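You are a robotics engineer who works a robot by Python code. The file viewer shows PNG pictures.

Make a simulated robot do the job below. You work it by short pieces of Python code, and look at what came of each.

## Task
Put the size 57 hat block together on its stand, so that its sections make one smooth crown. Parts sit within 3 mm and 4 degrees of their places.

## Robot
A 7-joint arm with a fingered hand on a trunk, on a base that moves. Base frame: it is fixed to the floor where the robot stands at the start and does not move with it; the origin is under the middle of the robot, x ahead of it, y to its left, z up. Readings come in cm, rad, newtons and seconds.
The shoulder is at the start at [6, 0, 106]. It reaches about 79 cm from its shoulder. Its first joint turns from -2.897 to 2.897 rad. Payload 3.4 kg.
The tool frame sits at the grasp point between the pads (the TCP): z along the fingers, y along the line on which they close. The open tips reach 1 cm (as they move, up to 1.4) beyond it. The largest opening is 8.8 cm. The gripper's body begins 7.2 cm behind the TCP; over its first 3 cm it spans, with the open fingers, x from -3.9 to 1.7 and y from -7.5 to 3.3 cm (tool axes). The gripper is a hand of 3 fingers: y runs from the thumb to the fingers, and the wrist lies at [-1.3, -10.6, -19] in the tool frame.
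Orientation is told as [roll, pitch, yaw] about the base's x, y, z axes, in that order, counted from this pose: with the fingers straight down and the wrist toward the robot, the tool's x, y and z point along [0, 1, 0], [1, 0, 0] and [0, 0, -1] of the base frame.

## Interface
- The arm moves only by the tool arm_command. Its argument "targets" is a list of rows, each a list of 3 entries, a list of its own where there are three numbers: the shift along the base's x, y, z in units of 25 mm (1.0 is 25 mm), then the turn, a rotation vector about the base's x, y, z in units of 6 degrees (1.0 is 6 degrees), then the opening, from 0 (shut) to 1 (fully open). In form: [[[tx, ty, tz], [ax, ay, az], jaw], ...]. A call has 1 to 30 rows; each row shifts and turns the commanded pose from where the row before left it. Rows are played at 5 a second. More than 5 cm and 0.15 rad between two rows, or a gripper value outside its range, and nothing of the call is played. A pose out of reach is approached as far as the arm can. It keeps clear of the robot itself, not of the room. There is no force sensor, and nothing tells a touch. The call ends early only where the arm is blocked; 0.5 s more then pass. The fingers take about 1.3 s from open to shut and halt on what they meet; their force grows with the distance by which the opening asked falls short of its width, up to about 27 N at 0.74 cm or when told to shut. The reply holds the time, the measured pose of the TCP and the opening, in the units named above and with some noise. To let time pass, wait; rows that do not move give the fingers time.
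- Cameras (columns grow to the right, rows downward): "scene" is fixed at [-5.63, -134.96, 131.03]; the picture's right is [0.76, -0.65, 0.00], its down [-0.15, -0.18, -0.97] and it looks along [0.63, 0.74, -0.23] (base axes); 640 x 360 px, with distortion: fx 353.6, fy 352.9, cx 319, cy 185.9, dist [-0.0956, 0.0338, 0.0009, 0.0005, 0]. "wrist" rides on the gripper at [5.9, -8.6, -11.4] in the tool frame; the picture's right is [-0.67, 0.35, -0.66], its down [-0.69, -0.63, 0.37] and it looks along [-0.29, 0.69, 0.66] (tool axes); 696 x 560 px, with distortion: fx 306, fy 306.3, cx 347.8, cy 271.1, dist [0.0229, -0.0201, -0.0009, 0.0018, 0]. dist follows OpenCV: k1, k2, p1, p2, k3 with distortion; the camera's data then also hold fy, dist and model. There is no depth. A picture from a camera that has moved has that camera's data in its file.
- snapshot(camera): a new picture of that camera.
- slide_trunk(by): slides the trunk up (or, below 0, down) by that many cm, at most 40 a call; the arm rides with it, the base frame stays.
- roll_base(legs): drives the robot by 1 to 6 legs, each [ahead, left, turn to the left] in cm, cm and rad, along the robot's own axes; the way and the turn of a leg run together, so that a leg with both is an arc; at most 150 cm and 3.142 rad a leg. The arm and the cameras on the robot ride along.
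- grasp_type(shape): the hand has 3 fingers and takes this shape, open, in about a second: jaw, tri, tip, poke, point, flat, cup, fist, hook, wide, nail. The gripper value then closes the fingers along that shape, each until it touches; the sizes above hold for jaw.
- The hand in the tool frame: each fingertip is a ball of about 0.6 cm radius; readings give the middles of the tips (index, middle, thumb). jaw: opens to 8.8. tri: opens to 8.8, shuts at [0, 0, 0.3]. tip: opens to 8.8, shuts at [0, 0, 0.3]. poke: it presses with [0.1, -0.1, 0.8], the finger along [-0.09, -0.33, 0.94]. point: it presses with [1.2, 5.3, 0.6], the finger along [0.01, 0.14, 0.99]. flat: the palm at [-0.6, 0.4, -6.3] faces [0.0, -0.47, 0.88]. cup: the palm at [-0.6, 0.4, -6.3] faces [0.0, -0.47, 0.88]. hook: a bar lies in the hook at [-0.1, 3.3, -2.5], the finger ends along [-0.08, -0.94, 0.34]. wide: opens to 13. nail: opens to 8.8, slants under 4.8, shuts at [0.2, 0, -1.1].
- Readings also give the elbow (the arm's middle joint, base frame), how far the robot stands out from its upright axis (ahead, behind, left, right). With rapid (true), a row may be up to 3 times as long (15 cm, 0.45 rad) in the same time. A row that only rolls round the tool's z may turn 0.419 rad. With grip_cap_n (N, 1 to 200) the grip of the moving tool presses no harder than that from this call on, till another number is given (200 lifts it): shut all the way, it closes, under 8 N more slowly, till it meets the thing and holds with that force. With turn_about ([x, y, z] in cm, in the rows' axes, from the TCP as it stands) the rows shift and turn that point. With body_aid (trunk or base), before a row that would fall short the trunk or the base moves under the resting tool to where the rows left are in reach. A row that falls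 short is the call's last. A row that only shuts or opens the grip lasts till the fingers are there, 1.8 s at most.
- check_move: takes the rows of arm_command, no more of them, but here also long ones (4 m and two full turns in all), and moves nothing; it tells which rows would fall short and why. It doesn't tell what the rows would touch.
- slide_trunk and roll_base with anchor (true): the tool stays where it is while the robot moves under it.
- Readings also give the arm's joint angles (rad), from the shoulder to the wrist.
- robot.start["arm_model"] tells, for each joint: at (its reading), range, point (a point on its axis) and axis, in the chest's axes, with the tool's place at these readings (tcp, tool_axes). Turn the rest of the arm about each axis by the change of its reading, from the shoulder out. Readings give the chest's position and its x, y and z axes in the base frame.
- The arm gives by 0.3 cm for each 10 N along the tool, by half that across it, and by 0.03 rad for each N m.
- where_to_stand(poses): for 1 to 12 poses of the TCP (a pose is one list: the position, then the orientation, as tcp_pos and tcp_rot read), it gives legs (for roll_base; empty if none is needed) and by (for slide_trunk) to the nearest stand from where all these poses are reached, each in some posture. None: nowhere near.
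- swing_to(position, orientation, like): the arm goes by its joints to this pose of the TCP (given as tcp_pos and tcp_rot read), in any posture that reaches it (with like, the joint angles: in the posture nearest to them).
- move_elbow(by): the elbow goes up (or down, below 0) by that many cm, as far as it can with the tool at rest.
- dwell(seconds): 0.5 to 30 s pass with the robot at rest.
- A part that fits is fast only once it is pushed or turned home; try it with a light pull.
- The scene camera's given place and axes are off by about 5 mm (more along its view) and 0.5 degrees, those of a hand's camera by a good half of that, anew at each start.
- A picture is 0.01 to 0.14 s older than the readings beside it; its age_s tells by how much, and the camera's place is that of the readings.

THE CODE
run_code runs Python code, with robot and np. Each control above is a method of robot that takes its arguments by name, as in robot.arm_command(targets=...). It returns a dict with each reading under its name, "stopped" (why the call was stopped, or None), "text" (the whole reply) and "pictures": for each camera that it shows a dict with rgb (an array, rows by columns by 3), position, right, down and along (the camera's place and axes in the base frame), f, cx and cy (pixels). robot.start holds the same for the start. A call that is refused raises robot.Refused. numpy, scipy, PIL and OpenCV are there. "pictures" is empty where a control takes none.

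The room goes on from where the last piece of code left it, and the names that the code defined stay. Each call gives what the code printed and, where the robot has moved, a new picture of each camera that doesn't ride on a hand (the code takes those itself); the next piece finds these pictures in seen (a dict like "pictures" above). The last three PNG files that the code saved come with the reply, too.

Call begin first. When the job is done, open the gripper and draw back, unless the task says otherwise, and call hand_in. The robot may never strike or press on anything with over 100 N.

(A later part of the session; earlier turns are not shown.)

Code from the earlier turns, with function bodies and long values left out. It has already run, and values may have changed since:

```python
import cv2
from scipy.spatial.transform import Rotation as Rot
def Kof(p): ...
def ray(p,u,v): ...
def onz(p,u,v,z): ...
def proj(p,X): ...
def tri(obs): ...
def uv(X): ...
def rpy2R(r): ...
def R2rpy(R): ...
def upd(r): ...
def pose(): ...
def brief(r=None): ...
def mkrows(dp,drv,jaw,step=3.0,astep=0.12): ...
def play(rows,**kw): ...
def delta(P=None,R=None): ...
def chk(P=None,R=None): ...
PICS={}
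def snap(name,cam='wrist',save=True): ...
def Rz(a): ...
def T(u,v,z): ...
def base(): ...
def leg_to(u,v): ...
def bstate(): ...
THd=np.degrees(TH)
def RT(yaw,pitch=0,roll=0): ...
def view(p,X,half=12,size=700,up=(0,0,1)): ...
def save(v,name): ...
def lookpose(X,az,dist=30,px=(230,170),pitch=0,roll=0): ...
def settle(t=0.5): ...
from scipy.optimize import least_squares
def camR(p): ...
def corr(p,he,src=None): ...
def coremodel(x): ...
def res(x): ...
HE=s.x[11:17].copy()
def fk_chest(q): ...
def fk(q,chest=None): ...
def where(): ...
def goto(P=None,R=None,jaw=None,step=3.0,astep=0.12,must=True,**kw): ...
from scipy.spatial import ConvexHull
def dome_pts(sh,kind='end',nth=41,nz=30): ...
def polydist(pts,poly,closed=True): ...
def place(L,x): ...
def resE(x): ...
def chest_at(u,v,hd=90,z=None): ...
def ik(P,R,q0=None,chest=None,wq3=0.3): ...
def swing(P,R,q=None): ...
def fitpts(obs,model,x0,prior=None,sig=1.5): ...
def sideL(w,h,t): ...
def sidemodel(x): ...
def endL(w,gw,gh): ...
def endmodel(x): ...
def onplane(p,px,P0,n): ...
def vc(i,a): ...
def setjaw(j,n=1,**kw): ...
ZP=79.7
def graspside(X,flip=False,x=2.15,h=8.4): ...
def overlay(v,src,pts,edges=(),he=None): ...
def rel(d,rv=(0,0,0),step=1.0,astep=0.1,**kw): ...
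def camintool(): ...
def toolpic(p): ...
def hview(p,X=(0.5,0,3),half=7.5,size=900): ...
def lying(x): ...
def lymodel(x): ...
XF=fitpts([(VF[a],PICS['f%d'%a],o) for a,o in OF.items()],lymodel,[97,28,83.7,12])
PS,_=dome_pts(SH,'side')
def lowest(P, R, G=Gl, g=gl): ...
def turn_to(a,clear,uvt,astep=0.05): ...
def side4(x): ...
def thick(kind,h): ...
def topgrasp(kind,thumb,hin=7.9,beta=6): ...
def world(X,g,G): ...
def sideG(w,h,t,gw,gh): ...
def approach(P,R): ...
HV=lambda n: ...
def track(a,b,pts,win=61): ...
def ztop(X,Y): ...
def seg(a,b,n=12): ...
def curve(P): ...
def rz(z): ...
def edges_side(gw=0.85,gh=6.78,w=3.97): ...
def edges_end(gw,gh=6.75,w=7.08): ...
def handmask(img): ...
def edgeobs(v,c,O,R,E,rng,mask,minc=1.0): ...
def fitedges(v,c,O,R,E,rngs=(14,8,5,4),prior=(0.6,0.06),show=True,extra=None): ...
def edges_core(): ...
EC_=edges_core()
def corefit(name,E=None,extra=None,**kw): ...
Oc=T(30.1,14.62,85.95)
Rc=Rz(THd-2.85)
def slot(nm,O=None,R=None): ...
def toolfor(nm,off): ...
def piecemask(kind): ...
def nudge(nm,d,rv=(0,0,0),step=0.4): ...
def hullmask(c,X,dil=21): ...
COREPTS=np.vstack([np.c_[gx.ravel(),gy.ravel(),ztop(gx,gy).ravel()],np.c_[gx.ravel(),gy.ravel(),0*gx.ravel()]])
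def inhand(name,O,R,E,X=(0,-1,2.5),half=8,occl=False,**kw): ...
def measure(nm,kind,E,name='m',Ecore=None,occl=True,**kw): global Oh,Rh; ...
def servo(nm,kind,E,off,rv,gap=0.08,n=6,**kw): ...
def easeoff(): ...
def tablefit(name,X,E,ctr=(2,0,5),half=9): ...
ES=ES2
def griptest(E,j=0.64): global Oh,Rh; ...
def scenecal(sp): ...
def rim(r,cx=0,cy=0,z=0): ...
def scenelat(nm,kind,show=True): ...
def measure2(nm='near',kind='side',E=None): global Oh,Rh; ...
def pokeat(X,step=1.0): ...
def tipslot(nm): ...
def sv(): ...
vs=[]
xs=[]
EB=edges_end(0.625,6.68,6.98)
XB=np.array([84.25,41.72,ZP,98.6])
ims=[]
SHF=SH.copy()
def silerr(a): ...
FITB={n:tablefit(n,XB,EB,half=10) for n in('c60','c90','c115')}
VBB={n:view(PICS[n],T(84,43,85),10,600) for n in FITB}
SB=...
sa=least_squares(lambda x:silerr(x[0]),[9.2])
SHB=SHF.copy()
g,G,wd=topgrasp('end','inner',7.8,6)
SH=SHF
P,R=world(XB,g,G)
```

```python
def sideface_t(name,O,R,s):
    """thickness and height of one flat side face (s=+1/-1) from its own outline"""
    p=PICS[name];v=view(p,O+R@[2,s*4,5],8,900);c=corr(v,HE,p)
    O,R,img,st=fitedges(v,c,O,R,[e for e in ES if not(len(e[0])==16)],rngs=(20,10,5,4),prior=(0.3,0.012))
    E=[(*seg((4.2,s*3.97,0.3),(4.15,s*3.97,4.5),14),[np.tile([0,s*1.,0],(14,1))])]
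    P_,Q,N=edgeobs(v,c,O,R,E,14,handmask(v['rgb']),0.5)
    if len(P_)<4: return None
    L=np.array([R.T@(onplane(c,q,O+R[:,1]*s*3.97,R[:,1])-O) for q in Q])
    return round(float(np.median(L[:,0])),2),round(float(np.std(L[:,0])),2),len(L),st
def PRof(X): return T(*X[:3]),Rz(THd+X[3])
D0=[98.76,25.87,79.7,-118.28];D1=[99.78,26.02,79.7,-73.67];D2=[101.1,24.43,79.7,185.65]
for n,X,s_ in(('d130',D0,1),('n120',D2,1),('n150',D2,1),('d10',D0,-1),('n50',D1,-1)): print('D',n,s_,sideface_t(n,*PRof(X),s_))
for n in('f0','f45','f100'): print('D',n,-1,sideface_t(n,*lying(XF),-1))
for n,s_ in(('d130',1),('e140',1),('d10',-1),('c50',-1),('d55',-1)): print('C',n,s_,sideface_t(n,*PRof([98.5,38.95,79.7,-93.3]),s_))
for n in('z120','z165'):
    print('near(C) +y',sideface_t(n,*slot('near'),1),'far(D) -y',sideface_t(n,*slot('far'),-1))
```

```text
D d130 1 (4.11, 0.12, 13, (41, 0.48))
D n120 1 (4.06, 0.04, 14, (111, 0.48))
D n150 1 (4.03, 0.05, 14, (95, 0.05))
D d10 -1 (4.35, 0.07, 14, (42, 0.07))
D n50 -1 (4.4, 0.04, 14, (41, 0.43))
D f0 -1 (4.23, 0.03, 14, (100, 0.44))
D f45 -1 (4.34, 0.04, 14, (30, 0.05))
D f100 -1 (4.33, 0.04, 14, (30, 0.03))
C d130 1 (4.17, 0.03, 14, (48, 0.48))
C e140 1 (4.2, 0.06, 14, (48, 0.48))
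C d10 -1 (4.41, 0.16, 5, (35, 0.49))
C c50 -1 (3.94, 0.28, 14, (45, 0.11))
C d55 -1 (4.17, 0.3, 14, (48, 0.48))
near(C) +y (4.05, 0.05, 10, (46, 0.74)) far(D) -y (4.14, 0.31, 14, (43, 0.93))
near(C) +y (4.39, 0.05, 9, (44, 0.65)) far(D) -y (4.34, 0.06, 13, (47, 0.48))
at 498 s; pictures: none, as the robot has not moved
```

```python
XB=np.array([84.24,41.76,ZP,98.55]);SH=SHB;EB=edges_end(0.625,6.7,7.1);SH=SHF
print([ (e[0][0].round(2),e[0][-1].round(2)) for e in EB[:4]])
# half width of the back is 6.97: rebuild with the right scale
def edges_end2(sh,gw,gh,w):
    global SH
    old=SH;SH=sh;w0=sh[1]*np.sqrt(1-(4/sh[0])**2);E=edges_end(gw,gh,7.1*w/w0);SH=old
    out=[]
    for P_,D_,ns in E:
        if len(P_)==14: s=np.sign(P_[0,1]);P_,D_=seg((0,s*w,0),(0,s*gw,0),14)
        out.append((P_,D_,ns))
    return out
EB=edges_end2(SHB,0.625,6.7,6.97);EE=edges_end2(SHF,1.16,6.76,7.11)
P,R=world(XB,g,G);setjaw(0.82);approach(P,R)
Oh,Rh=-G.T@g,G.T
snap('k0',save=False);Oh,Rh,i0=inhand('k0',Oh,Rh,EB,half=10,rngs=(20,10,5,4));save(i0,'a')
```

```text
[(array([-0.  , -2.5 , 10.27]), array([ 0.  ,  2.5 , 10.27])), (array([ 0.  , -6.96,  0.5 ]), array([ 0.  , -2.89, 10.2 ])), (array([ 0.  , -6.58,  0.  ]), array([ 0.  , -1.14,  0.  ])), (array([ 0.  , -0.62,  0.54]), array([ 0.  , -0.62,  6.16]))]
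w 7.38 [[0.48, 3.91, 0.46], [-0.89, 4.11, 0.22], [0.02, -4.23, 0.23]]
tcp [83.85 44.17 87.52] rpy [-0.34  5.79 98.43] w 7.39 q [0.38, 1.073, 0.199, 0.881, 0.099, 0.707, -0.543] elb [ 79.   7. 116.] stop None t 507.5
aim [83.8  44.03 87.48]
k0 TCP in section [2.37 0.15 7.8 ] rot vs plan [ 0.24  0.39 -0.04] (86, 0.53)
at 507 s; pictures: scene, a.png
```

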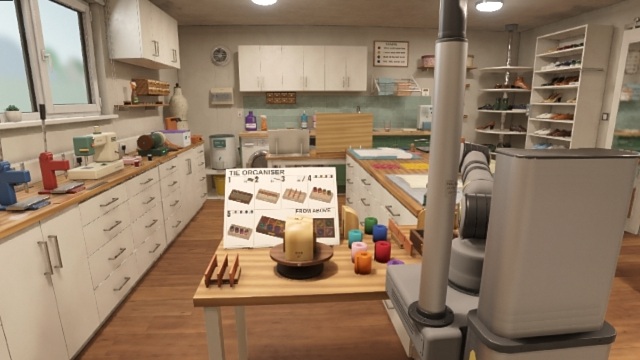

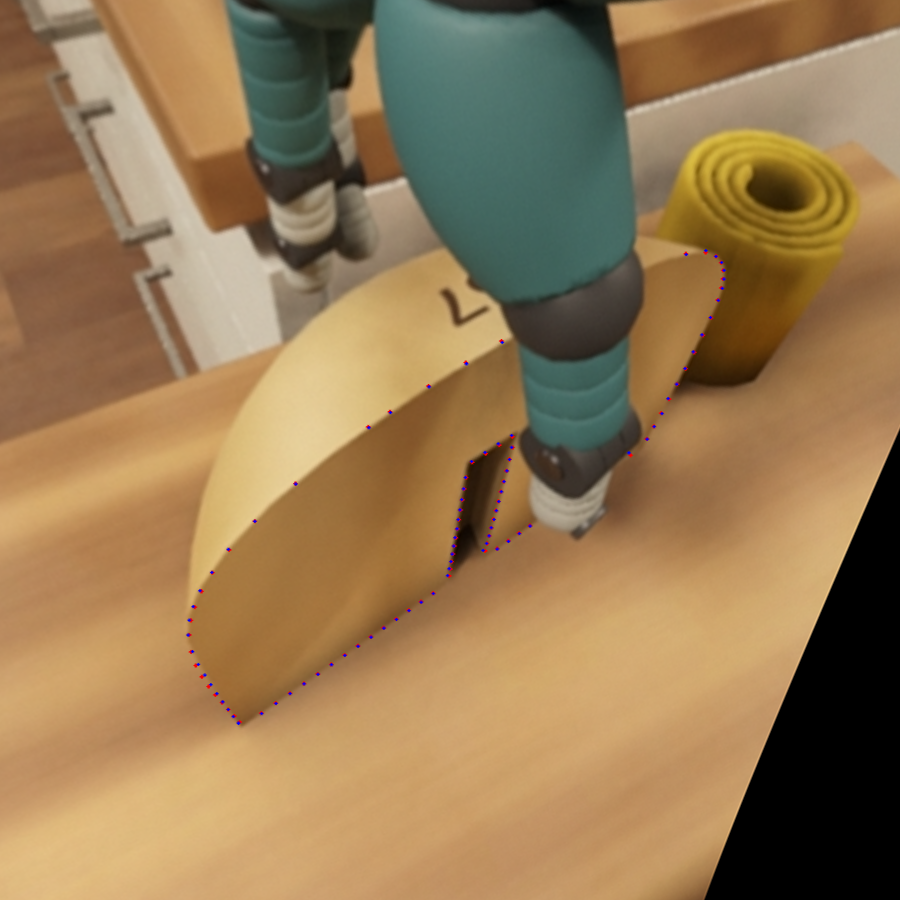

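```python
_inhand=inhand
def inhand(name,O,R,E,half=10,**kw): return _inhand(name,O,R,E,half=half,**kw)
griptest(EB)
```

```text
w 5.61 [[0.54, 3.32, 0.3], [-0.94, 3.32, 0.31], [-0.01, -3.36, 0.27]]
w 3.16 [[0.64, 2.4, 0.31], [-0.93, 2.4, 0.3], [0.0, -2.56, 0.31]]
tcp [83.85 44.18 87.56] rpy [-0.34  5.67 98.43] w 3.16 q [0.382, 1.072, 0.201, 0.883, 0.099, 0.703, -0.545] elb [ 79.   7. 116.] stop None t 510.6
k0 TCP in section [2.29 0.14 7.82] rot vs plan [0.32 1.2  0.54] (87, 0.48)
tcp [83.9  44.16 88.33] rpy [-0.34  5.79 98.43] w 3.18 q [0.382, 1.056, 0.199, 0.883, 0.099, 0.721, -0.541] elb [ 79.   6. 116.] stop None t 512.1
k1 TCP in section [2.27 0.18 7.86] rot vs plan [0.22 1.71 0.19] (86, 0.61)
[[0.55, 2.4, 0.43], [-0.93, 2.4, 0.3], [-0.13, -2.48, 0.23]]
k2 TCP in section [2.27 0.23 7.88] rot vs plan [0.86 1.93 1.09] (88, 0.59)
at 518 s; pictures: scene, a.png
```

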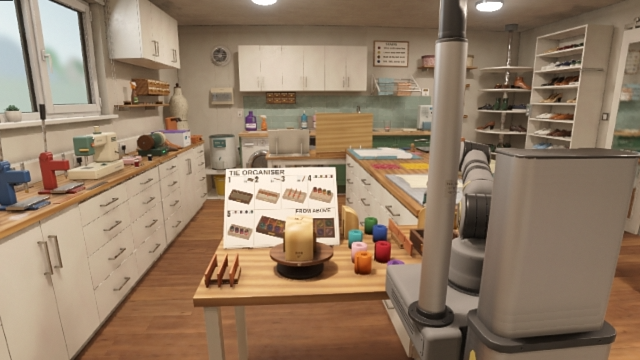

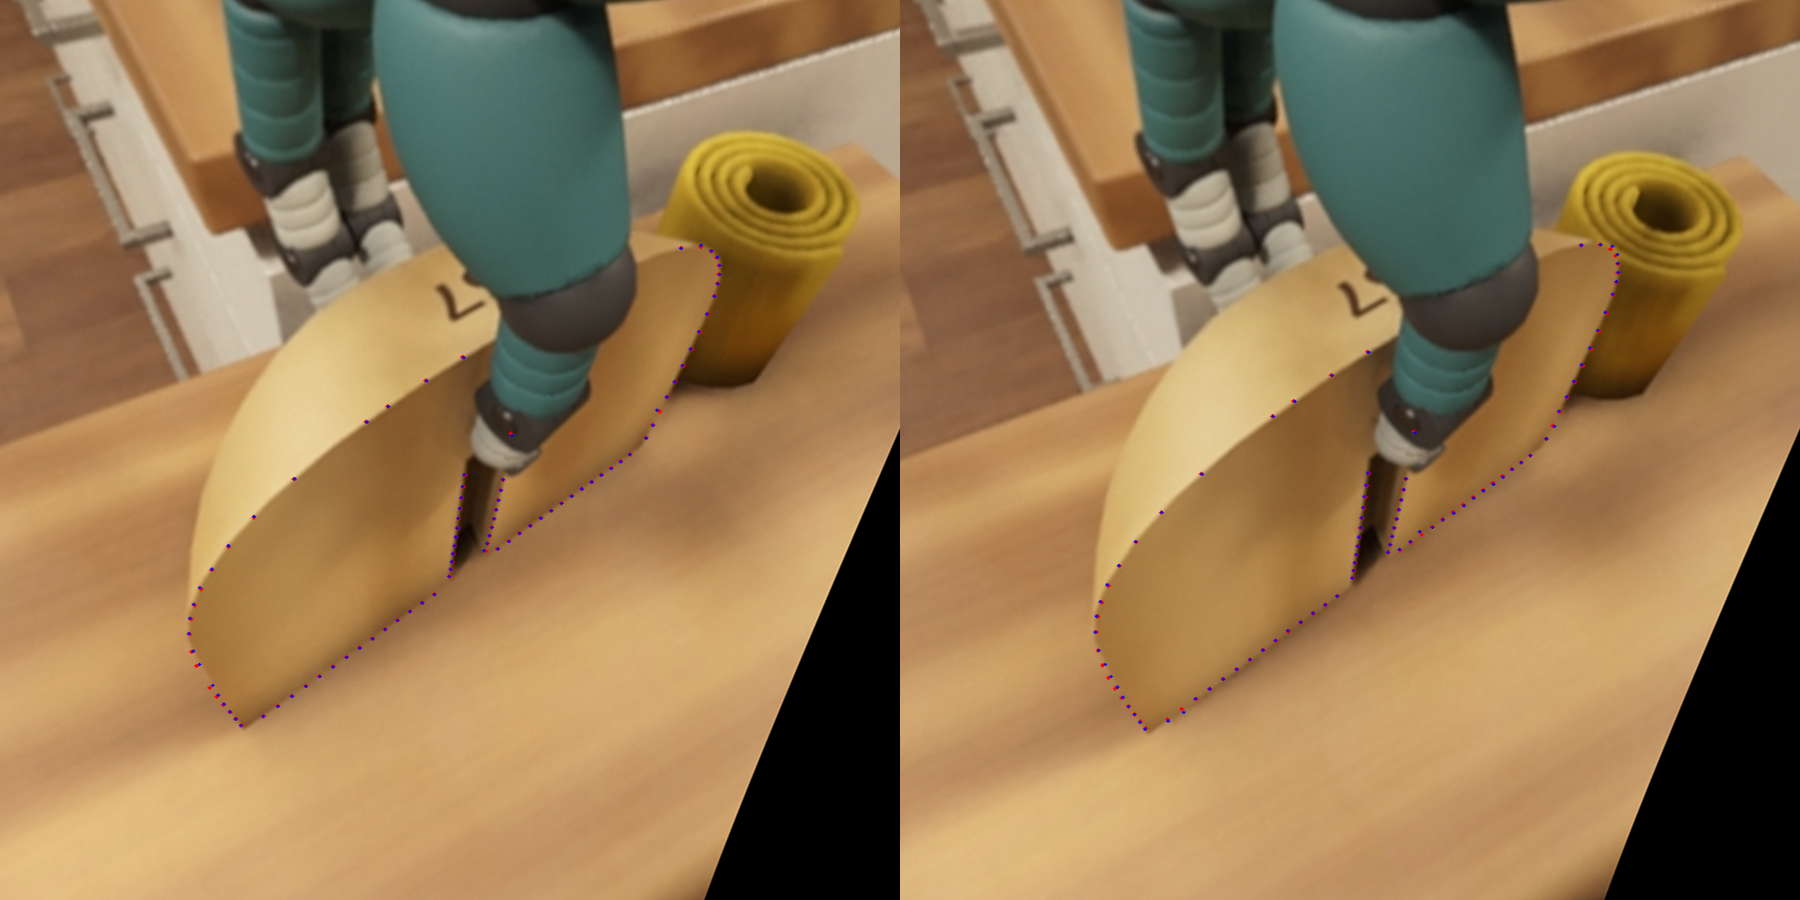

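```python
def chkhold(E,name='k'):
    global Oh,Rh
    snap(name,save=False);Oh,Rh,img=inhand(name,Oh,Rh,E,rngs=(20,10,5,4));return img
rel((-0.5,-1,4),step=0.8);chkhold(EB)
rel((-1,-3,6),step=1.2);where();chkhold(EB)
goto(T(70,20,102),RT(110,6),step=1.5,astep=0.06);where();chkhold(EB)
P,R=toolfor('left',(2.0,0,12.5));print(uv(P),ik(P,R));print(chk(T(48,16,106.5),R))
goto(T(48,16,106.5),R,step=1.5,astep=0.06);settle();where();img=chkhold(EB);save(img,'a')
print(chk(P,R))
```

```text
k TCP in section [2.26 0.14 7.89] rot vs plan [ 0.6   1.89 -0.53] (84, 0.54)
tcp [82.47 40.16 98.52] rpy [-0.34  5.79 98.43] w 3.15 q [0.412, 0.717, 0.209, 1.134, 0.115, 0.803, -0.503] elb [ 78.   2. 123.] stop None t 521.6
k TCP in section [2.26 0.16 7.91] rot vs plan [ 0.81  1.99 -0.63] (84, 0.54)
tcp [ 70.04  19.74 101.93] rpy [  0.34   5.73 110.18] w 3.14 q [0.504, -0.166, 0.349, 2.173, 0.501, 0.698, -0.82] elb [ 68. -17. 133.] stop None t 525.3
k TCP in section [2.27 0.16 7.89] rot vs plan [0.68 2.79 0.49] (84, 0.46)
[ 21.83  14.87 106.34] (array([-0.88,  0.69,  0.03,  0.94,  0.35,  1.05, -0.73]), 0.0, 0.0)
every row is in reach
fingertips at the last pose, as now bent (base frame): [[69.3, -62.1, 106.1], [70.2, -61.0, 106.1], [73.4, -64.7, 106.4]]
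tcp [ 48.08  16.07 106.54] rpy [ -0.57   3.5  176.58] w 3.15 q [0.141, 0.061, 0.538, 1.812, 0.562, 1.068, -1.353] elb [ 70. -12. 132.] stop None t 530.9
k TCP in section [2.24 0.29 7.95] rot vs plan [ 2.06  3.51 -1.54] (80, 0.48)
every row is in reach
fingertips at the last pose, as now bent (base frame): [[47.5, -47.6, 105.9], [48.2, -46.7, 106.0], [51.5, -50.3, 106.2]]
at 531 s; pictures: scene, a.png
```

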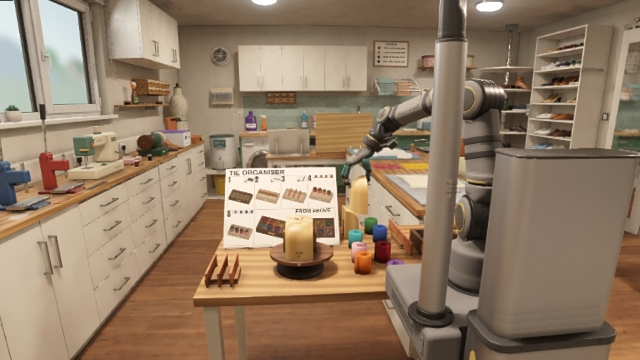

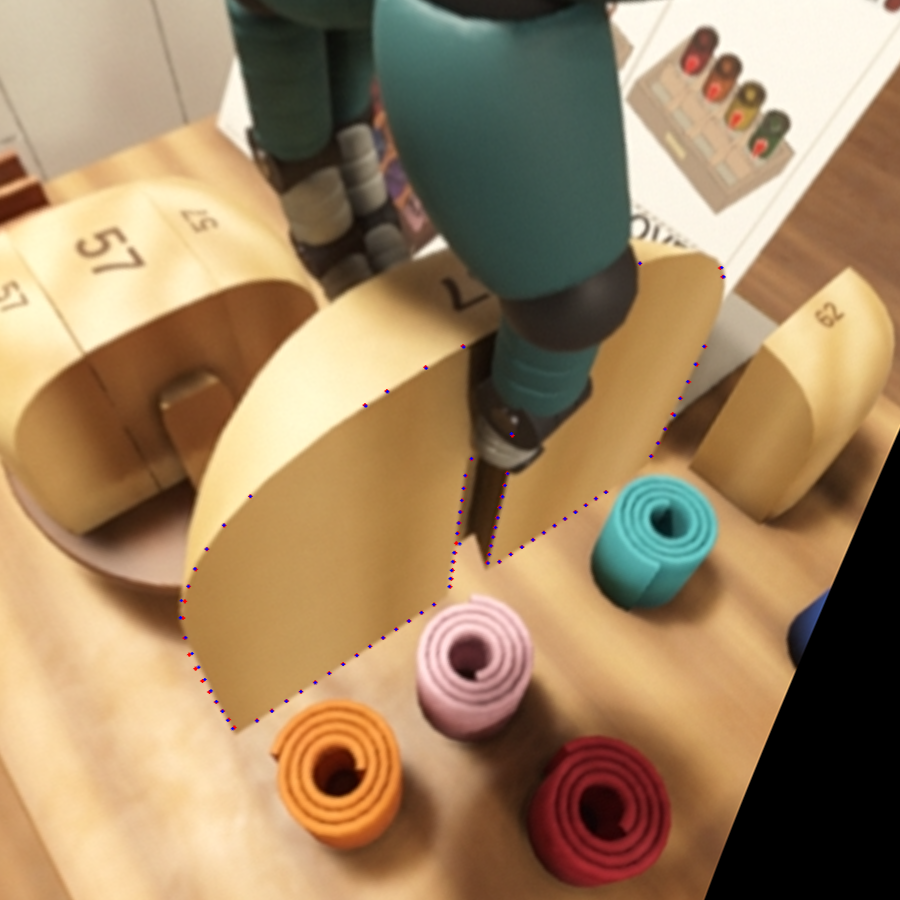

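```python
def edges_mid():
    E=[];dz=10.18-ztop(4,2.8)
    def add(c,*ns): E.append((c[0],c[1],[np.broadcast_to(np.array(n,float),c[0].shape) for n in ns]))
    for s,w in((1,7.12),(-1,6.96)):
        zs=np.r_[np.linspace(0.5,7,9),np.linspace(7.5,10.2,10)];yy=SHF[1]*np.sqrt(np.clip(rz(zs)**2-(4/SHF[0])**2,0,9))*w/7.1
        ys=np.linspace(-2.4,2.4,10);add(curve(np.c_[0*ys+4*s,ys,ztop(4,ys)+dz]),(0,0,1))
        for s2 in(-1,1):
            P_,D_=curve(np.c_[0*zs+4*s,s2*yy,zs+dz*zs/10]);n=np.cross(D_,[1,0,0])*(-s2);add((P_,D_),(s,0,0),n)
            add(seg((4*s,s2*w,0),(4*s,s2*2,0),8),(s,0,0))
            t=np.linspace(-3.7,3.7,8)
            if s==1: add(curve(np.c_[t,0*t+s2*2.8,ztop(t,2.8)+dz]),(0,0,1))
    for (nrm,off,w) in(((1,0,0),4,1.52),((-1,0,0),4,0.97)):
        n=np.array(nrm,float);t=np.cross([0,0,1],n);o=n*(off+1.12)
        for s in(-1,1): add(seg(o+s*w*t,o+s*w*t+[0,0,5.7],8),n)
        add(seg(o-w*t,o+w*t,4),n)
    ys=np.linspace(-3.7,3.7,12)
    for s2 in(-1,1): add(curve(np.c_[ys,s2*(7.78*np.sqrt(1-(ys/9.35)**2)+ys*0.02),0*ys]),(0,s2,0))
    return E
EM=edges_mid();print([e[2][-1][[0,-1]].round(2).tolist() for e in EM[1:2]])
MID=np.vstack([PS@Rz(90).T+[0,2.78,0],PS@Rz(-90).T+[0,-2.78,0],COREPTS]);OCC=[MID]
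for n in('z120','z165'): _,_,im=corefit(n,EM)
save(im,'b')
P,R=toolfor('left',(2.0,0,12.5));goto(P,R,step=1.5);where()
P,R=toolfor('left',(1.8,0,8.6));goto(P,R,step=1.0);settle();where()
off,rv=measure('left','end',EB,Ecore=EM)
```

```text
[[[0.0, 1.0, -0.0], [0.0, 0.28, -0.96]]]
z120 core base [30.01 14.43 85.88] top [30.03 14.61 96.08] rpy [-1.    0.04 -2.89] (104, 1.03)
z165 core base [30.27 14.7  85.85] top [30.22 14.69 96.05] rpy [ 0.06 -0.3  -2.66] (105, 0.75)
tcp [ 21.71  14.87 106.3 ] rpy [ -2.29   2.52 178.53] w 2.98 q [-0.609, 0.721, 0.548, 0.965, -0.058, 0.995, -0.606] elb [ 58.  -2. 124.] stop None t 535.5
tcp [ 22.26  14.61 102.7 ] rpy [ -2.29   2.52 178.53] w 2.96 q [-0.565, 0.703, 0.557, 1.124, -0.042, 0.864, -0.632] elb [ 59.  -1. 124.] stop None t 537.3
m TCP in section [2.22 0.35 7.99] rot vs plan [ 2.84  5.3  -0.73] (81, 0.58)
m core base [29.37 14.47 86.09] top [30.13 14.61 96.26] rpy [-0.95  4.25 -2.2 ] (31, 0.81)
  by picture: gap,side,lift [ 1.27 -0.    8.33] rot [-0.38  6.07  0.09] | by readings [1.36 0.09 8.83] [0.55 1.82 0.81]
at 537 s; pictures: scene, b.png, a.png
```

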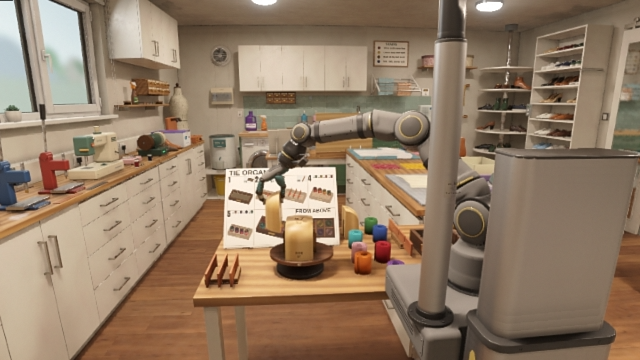

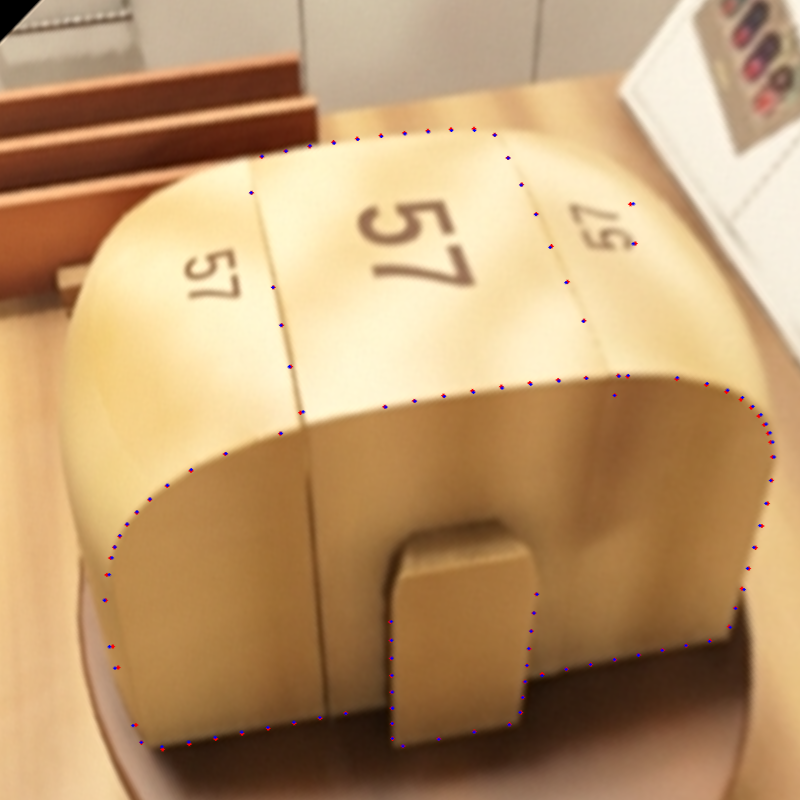

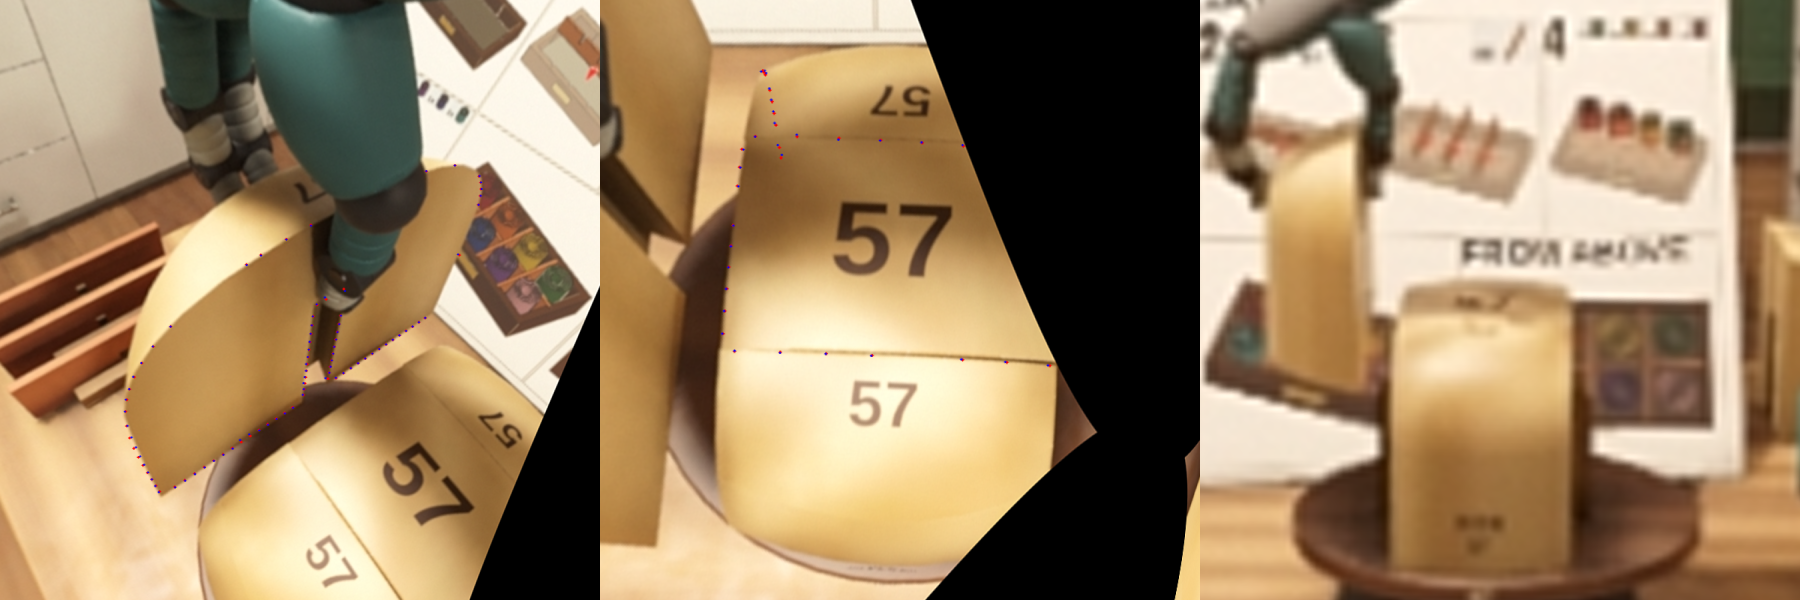

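```python
EM2=[]
for P_,D_,ns in EM:
    if len(P_)==19:
        n=ns[1].copy();n[:,2]=np.abs(n[:,2]);ns=[ns[0],n]
    EM2.append((P_,D_,ns))
EM=EM2
def corefit(name,E=None,extra=None,**kw):
    p=PICS[name];v=view(p,Oc+[0,0,6],9,800);c=corr(v,HE,p);ex=(v['rgb'].max(2)==0)
    ex=cv2.dilate(ex.astype('u1'),np.ones((31,31),'u1'))>0
    if extra: ex|=extra(c)
    O,R,img,st=fitedges(v,c,Oc,Rc,E or EC_,prior=(0.15,0.004),extra=ex,**kw)
    print(name,'core base',uv(O),'top',uv(O+R@[0,0,10.2]),'rpy',Rot.from_matrix(Rz(-THd)@R).as_euler('xyz',degrees=True),st)
    return O,R,img
setjaw(0.0,1,grip_cap_n=14)
off,rv=measure('left','end',EB,Ecore=EM)
```

```text
w 3.18 [[0.48, 2.27, 0.32], [-0.93, 2.34, 0.32], [-0.13, -2.6, 0.17]]
m TCP in section [2.27 0.3  7.98] rot vs plan [ 2.13  4.82 -0.14] (80, 0.54)
m core base [29.65 14.63 85.94] top [30.07 14.65 96.13] rpy [-0.23  2.3  -2.94] (45, 0.63)
  by picture: gap,side,lift [1.3  0.05 8.64] rot [-0.37  3.65  1.47] | by readings [1.39 0.01 8.83] [-0.17  1.34  1.38]
at 538 s; pictures: scene, a.png
```

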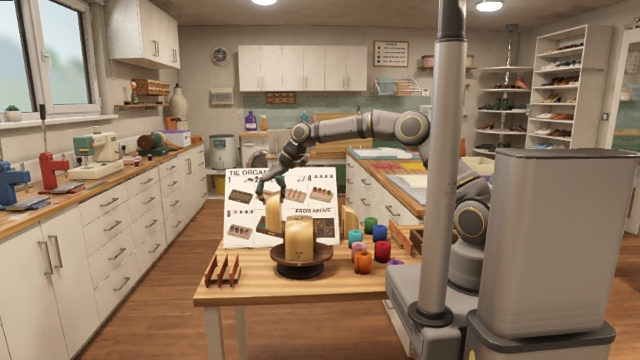

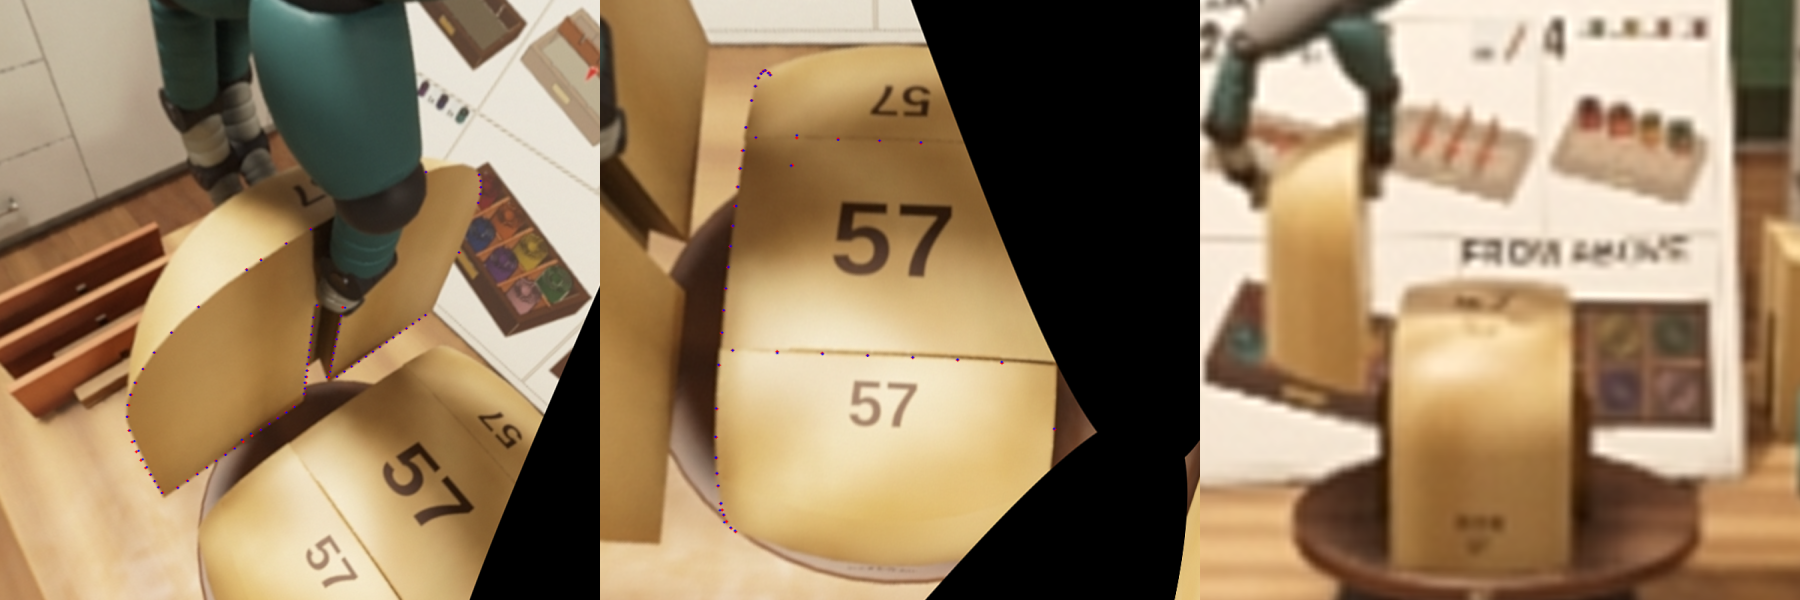

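```python
def arch(sh,s,w):
    global SH
    old=SH;SH=sh;dz=10.18-(lambda: (SHF[2]+(SHF[3]-SHF[2])*(1-np.hypot(4/SHF[0],2.8/SHF[1])**SHF[4])**(1/SHF[5])))()
    w0=sh[1]*np.sqrt(1-(4/sh[0])**2);zs=np.r_[np.linspace(0.5,7,9),np.linspace(7.5,10.1,10)]
    yy=sh[1]*np.sqrt(np.clip(rz(zs)**2-(4/sh[0])**2,0,9))*w/w0;ys=np.linspace(-2.4,2.4,10);out=[]
    P_,D_=curve(np.c_[0*ys+4*s,ys,ztop(4,ys)+dz]);out.append((P_,D_,[np.tile([0,0,1.],(10,1))]))
    for s2 in(-1,1):
        P_,D_=curve(np.c_[0*zs+4*s,s2*yy,zs+dz*zs/10]);n=np.c_[0*zs,s2*np.abs(D_[:,2]),np.abs(D_[:,1])];out.append((P_,D_,[np.tile([s,0,0.],(19,1)),n]))
    SH=old;return out
EM=[e for e in EM if len(e[0]) not in(19,10)]+arch(SHF,1,7.12)+arch(SHB,-1,6.96)
def corefit(name,E=None,extra=None,rngs=(14,8,5,4)):
    p=PICS[name];v=view(p,Oc+[0,0,6],9,800);c=corr(v,HE,p)
    mask=(cv2.dilate((v['rgb'].max(2)==0).astype('u1'),np.ones((31,31),'u1'))>0)|handmask(v['rgb'])
    if extra: mask|=extra(c)
    x=np.zeros(4);PR=lambda x:(Oc+x[:3],Rz(x[3])@Rc)
    for rng in rngs:
        P_,Q,N=edgeobs(v,c,*PR(x),E or EC_,rng,mask)
        def f(x):
            O,R=PR(x);r=((proj(c,O+P_@R.T)-Q)*N).sum(1)/2.5
            return np.r_[np.sign(r)*np.sqrt(2*(np.sqrt(1+r*r)-1)),x[:2]/0.2,x[2]/0.08,x[3]/0.4]
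        s_=least_squares(f,x+1e-4);x=s_.x
    O,R=PR(x);img=np.ascontiguousarray(v['rgb'].copy())
    for a,b in zip(proj(c,O+P_@R.T),Q):
        cv2.circle(img,(int(a[0]*8),int(a[1]*8)),12,(255,0,0),-1,cv2.LINE_AA,3);cv2.circle(img,(int(b[0]*8),int(b[1]*8)),8,(0,0,255),-1,cv2.LINE_AA,3)
    print(name,'core',uv(O),'dyaw',x[3].round(2),len(P_),(np.median(np.abs(s_.fun[:-4]))*2.5).round(2))
    return O,R,img
off,rv=measure('left','end',EB,Ecore=EM)
nudge('left',(0.5-off[0],-off[1],7.5-off[2]),(0.1,-1.0,-1.2))
off,rv=measure('left','end',EB,Ecore=EM)
```

```text
m TCP in section [2.27 0.3  7.99] rot vs plan [ 2.14  4.85 -0.12] (81, 0.55)
m core [30.02 14.64 86.02] dyaw -0.34 42 0.94
  by picture: gap,side,lift [1.31 0.06 8.76] rot [-0.17  1.37  1.74] | by readings [1.39 0.01 8.83] [-0.17  1.37  1.4 ]
tcp [ 23.21  14.74 101.55] rpy [ -1.89   1.6  177.39] w 3.43 q [-0.518, 0.67, 0.571, 1.222, -0.014, 0.796, -0.646] elb [ 60.  -1. 125.] stop None t 539.9
m TCP in section [2.29 0.28 7.96] rot vs plan [ 2.7   4.33 -0.22] (45, 0.63)
m core [29.98 14.75 86.18] dyaw 0.12 18 1.22
  by picture: gap,side,lift [0.48 0.17 7.4 ] rot [ 0.82 -0.07  0.06] | by readings [0.61 0.05 7.64] [ 0.82 -0.07  0.18]
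at 540 s; pictures: scene, a.png
```

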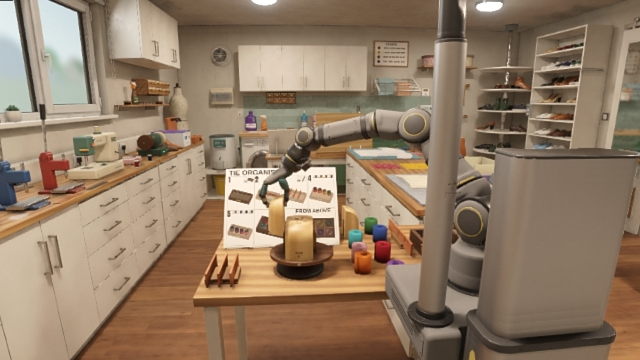

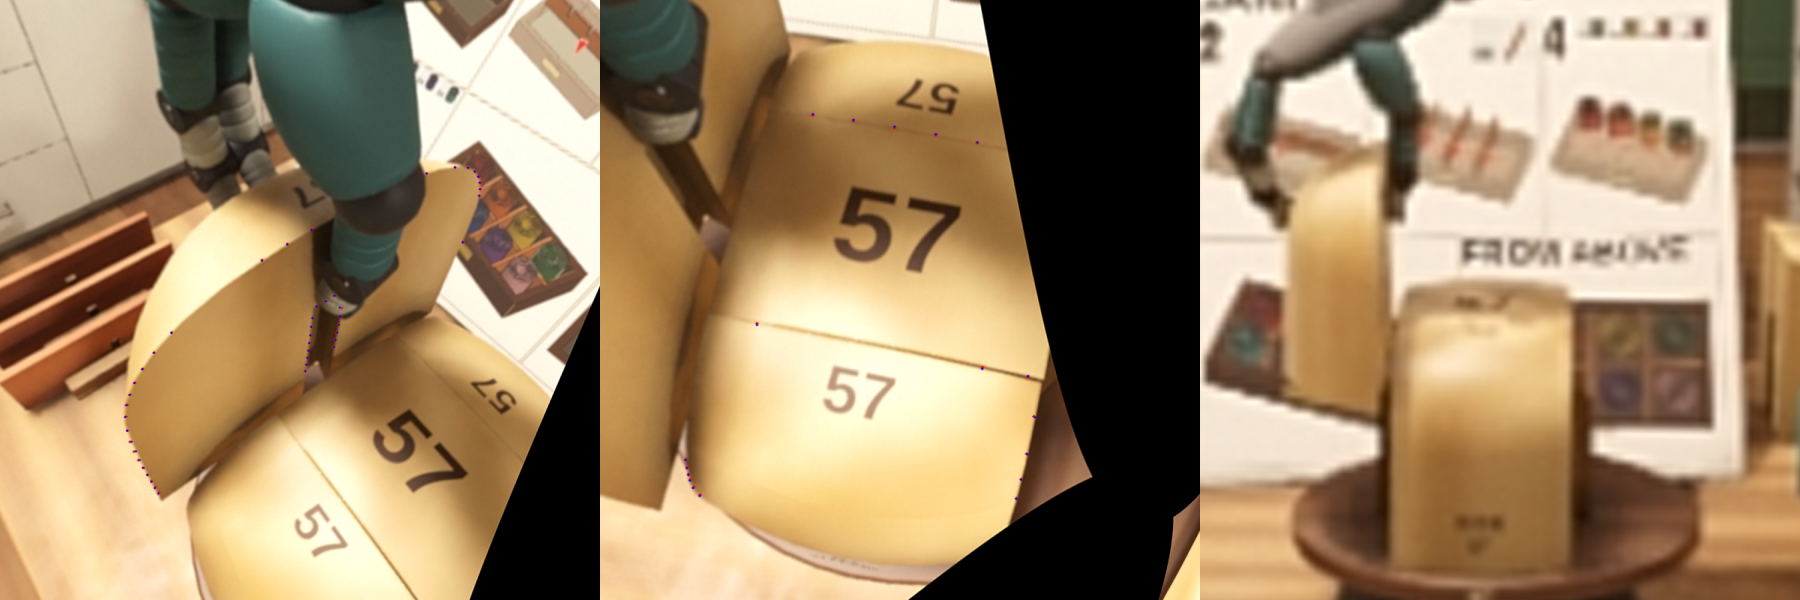

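```python
piecemask0=piecemask
def piecemask(kind): return None
off,rv=measure('left','end',EB,Ecore=EM)
nudge('left',(0.1-off[0],-0.08,7.1-off[2]),(-0.5,0,0))
off,rv=measure('left','end',EB,Ecore=EM)
```

```text
m TCP in section [2.29 0.29 7.96] rot vs plan [ 2.8   4.35 -0.2 ] (45, 0.67)
m core [30.07 14.75 86.1 ] dyaw -0.49 39 1.27
  by picture: gap,side,lift [0.56 0.22 7.48] rot [ 0.92 -0.04  0.68] | by readings [0.6  0.05 7.63] [ 0.92 -0.05  0.19]
tcp [ 23.56  14.81 101.17] rpy [ -2.41   1.6  177.5 ] w 3.42 q [-0.503, 0.654, 0.572, 1.26, -0.012, 0.771, -0.656] elb [ 61.  -1. 125.] stop None t 541.2
m TCP in section [2.29 0.25 7.96] rot vs plan [ 2.97  4.04 -1.84] (39, 0.94)
m core [29.99 14.6  86.16] dyaw -0.4 36 1.35
  by picture: gap,side,lift [0.18 0.03 7.03] rot [ 0.63 -0.39 -0.89] | by readings [0.3  0.03 7.24] [ 0.63 -0.39 -1.3 ]
at 541 s; pictures: scene, a.png
```

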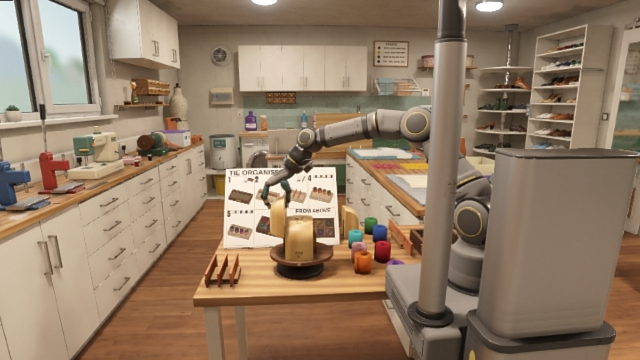

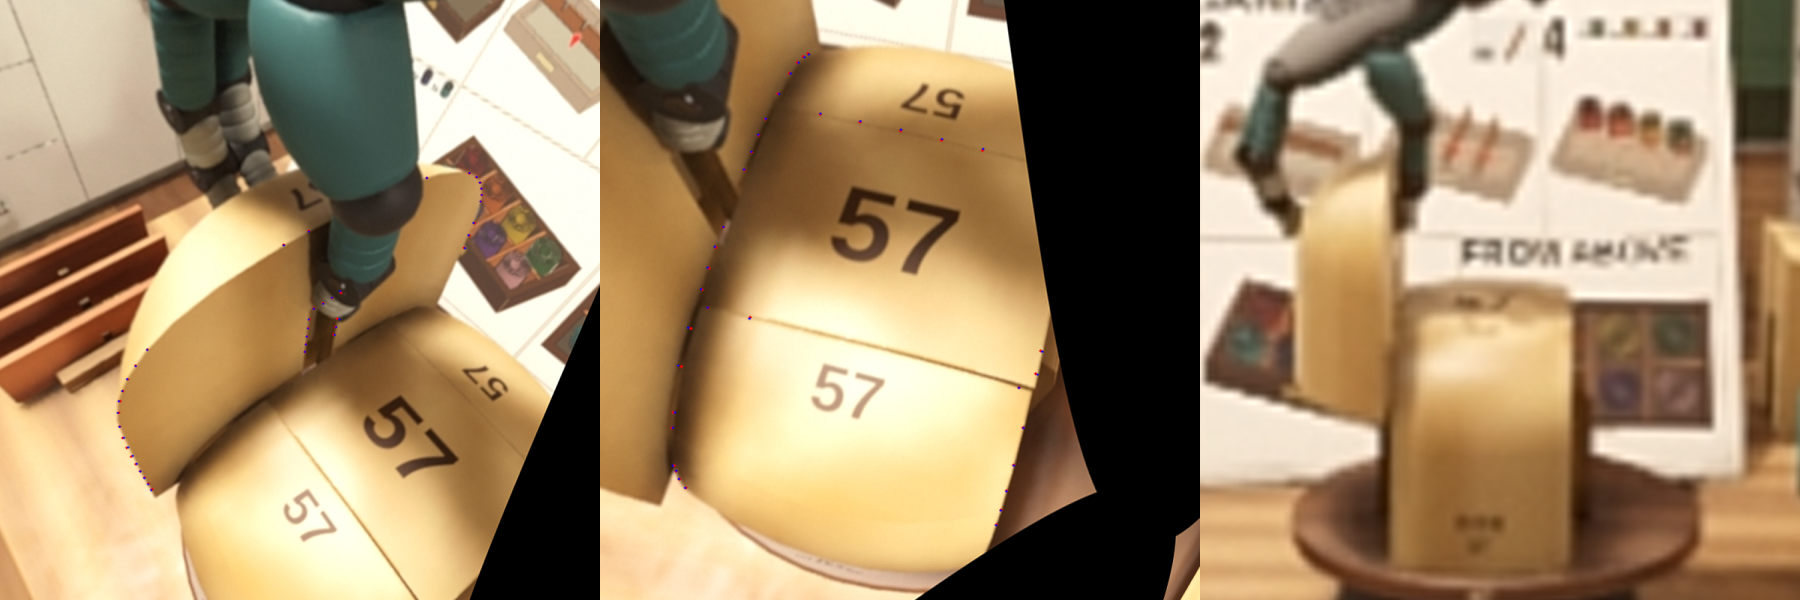

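```python
nudge('left',(-0.17,0,-0.15),(-0.3,0.2,0.7))
off,rv=measure('left','end',EB,Ecore=EM)
if abs(off[1])<0.17:
    nudge('left',(0,-0.4*off[1],-1.0),step=0.15);off,rv=measure('left','end',EB,Ecore=EM)
```

```text
tcp [ 23.75  14.65 100.88] rpy [ -2.98   1.72 177.85] w 3.42 q [-0.499, 0.651, 0.576, 1.272, -0.014, 0.764, -0.667] elb [ 60.  -1. 125.] stop None t 542.4
m TCP in section [2.29 0.24 7.94] rot vs plan [ 3.1   3.45 -1.71] (39, 0.69)
m core [30.04 14.63 86.22] dyaw -0.49 47 0.71
  by picture: gap,side,lift [0.11 0.14 6.68] rot [ 0.19 -0.87 -0.29] | by readings [0.17 0.1  6.95] [ 0.19 -0.87 -0.78]
tcp [ 23.47  14.65 100.35] rpy [ -2.92   1.66 177.85] w 3.45 q [-0.506, 0.665, 0.571, 1.272, -0.019, 0.75, -0.667] elb [ 60.  -1. 125.] stop None t 544.6
m TCP in section [2.28 0.19 7.87] rot vs plan [ 1.91  4.89 -1.72] (39, 0.59)
m core [29.96 14.73 86.24] dyaw -0.59 39 1.16
  by picture: gap,side,lift [0.12 0.16 6.27] rot [-0.95  0.5  -0.28] | by readings [0.27 0.01 6.56] [-0.95  0.5  -0.88]
at 545 s; pictures: scene, a.png
```

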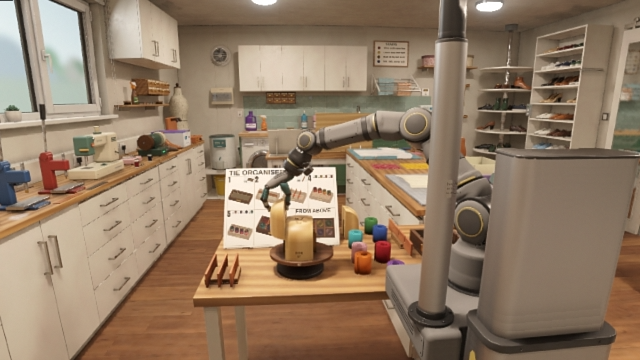

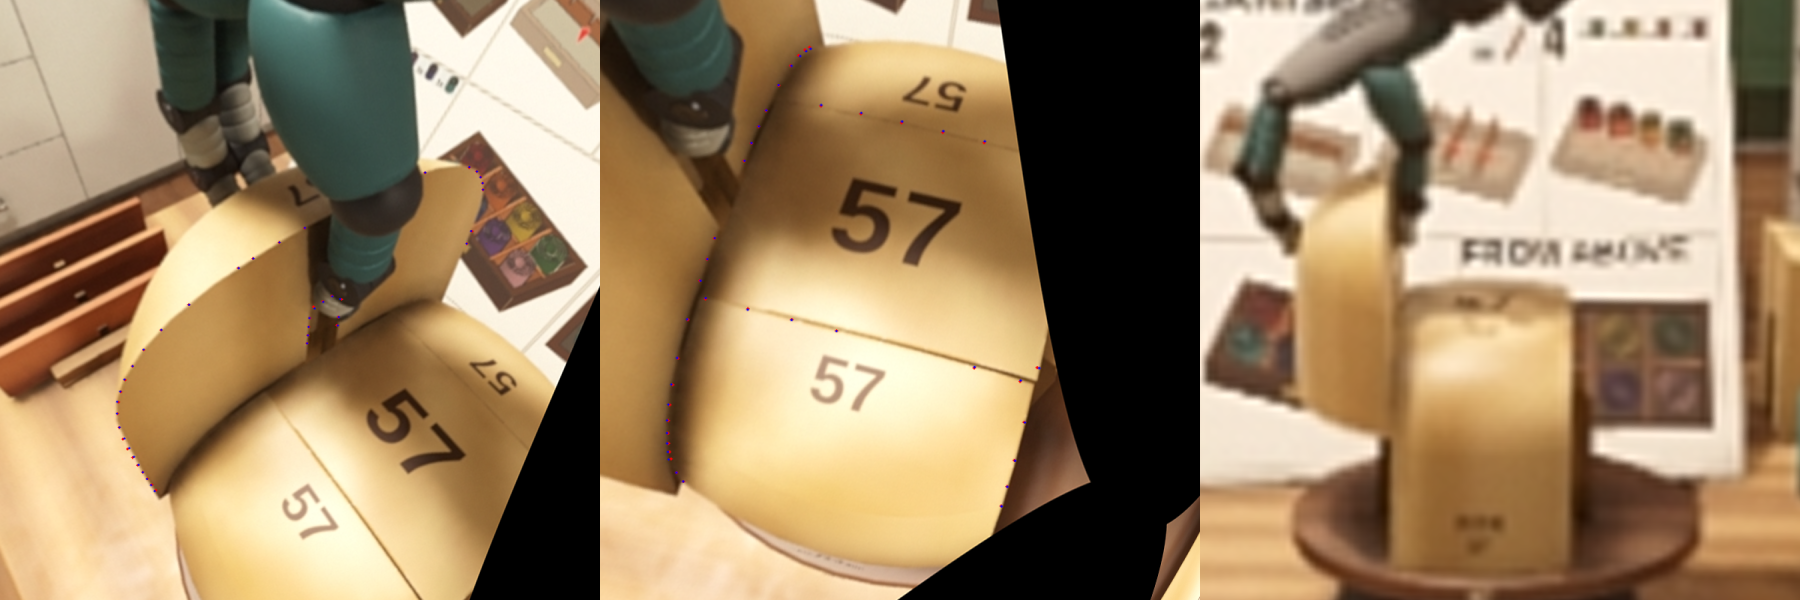

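```python
nudge('left',(0,0,0.85),step=0.3)
nudge('left',(-0.25,-0.12,0),(0.3,0,0.4))
off,rv=measure('left','end',EB,Ecore=EM)
p=PICS['m'];Os,Rs=slot('left');save(view(p,Os+[0,0,9],5,900),'b')
```

```text
tcp [ 23.58  14.86 100.72] rpy [ -2.81   1.72 177.9 ] w 3.46 q [-0.503, 0.66, 0.574, 1.267, -0.016, 0.761, -0.668] elb [ 60.  -1. 125.] stop None t 546.2
tcp [ 23.78  15.   100.83] rpy [ -2.46   1.66 178.36] w 3.46 q [-0.49, 0.667, 0.583, 1.258, -0.007, 0.775, -0.686] elb [ 60.  -1. 125.] stop None t 547.4
m TCP in section [2.27 0.32 7.95] rot vs plan [ 2.57  3.36 -2.1 ] (39, 0.59)
m core [30.16 14.57 86.11] dyaw -0.55 46 0.82
  by picture: gap,side,lift [ 0.27 -0.34  6.73] rot [ 0.21 -1.01 -0.15] | by readings [ 0.19 -0.33  6.89] [ 0.2  -1.01 -0.69]
at 547 s; pictures: scene, a.png, b.png
```

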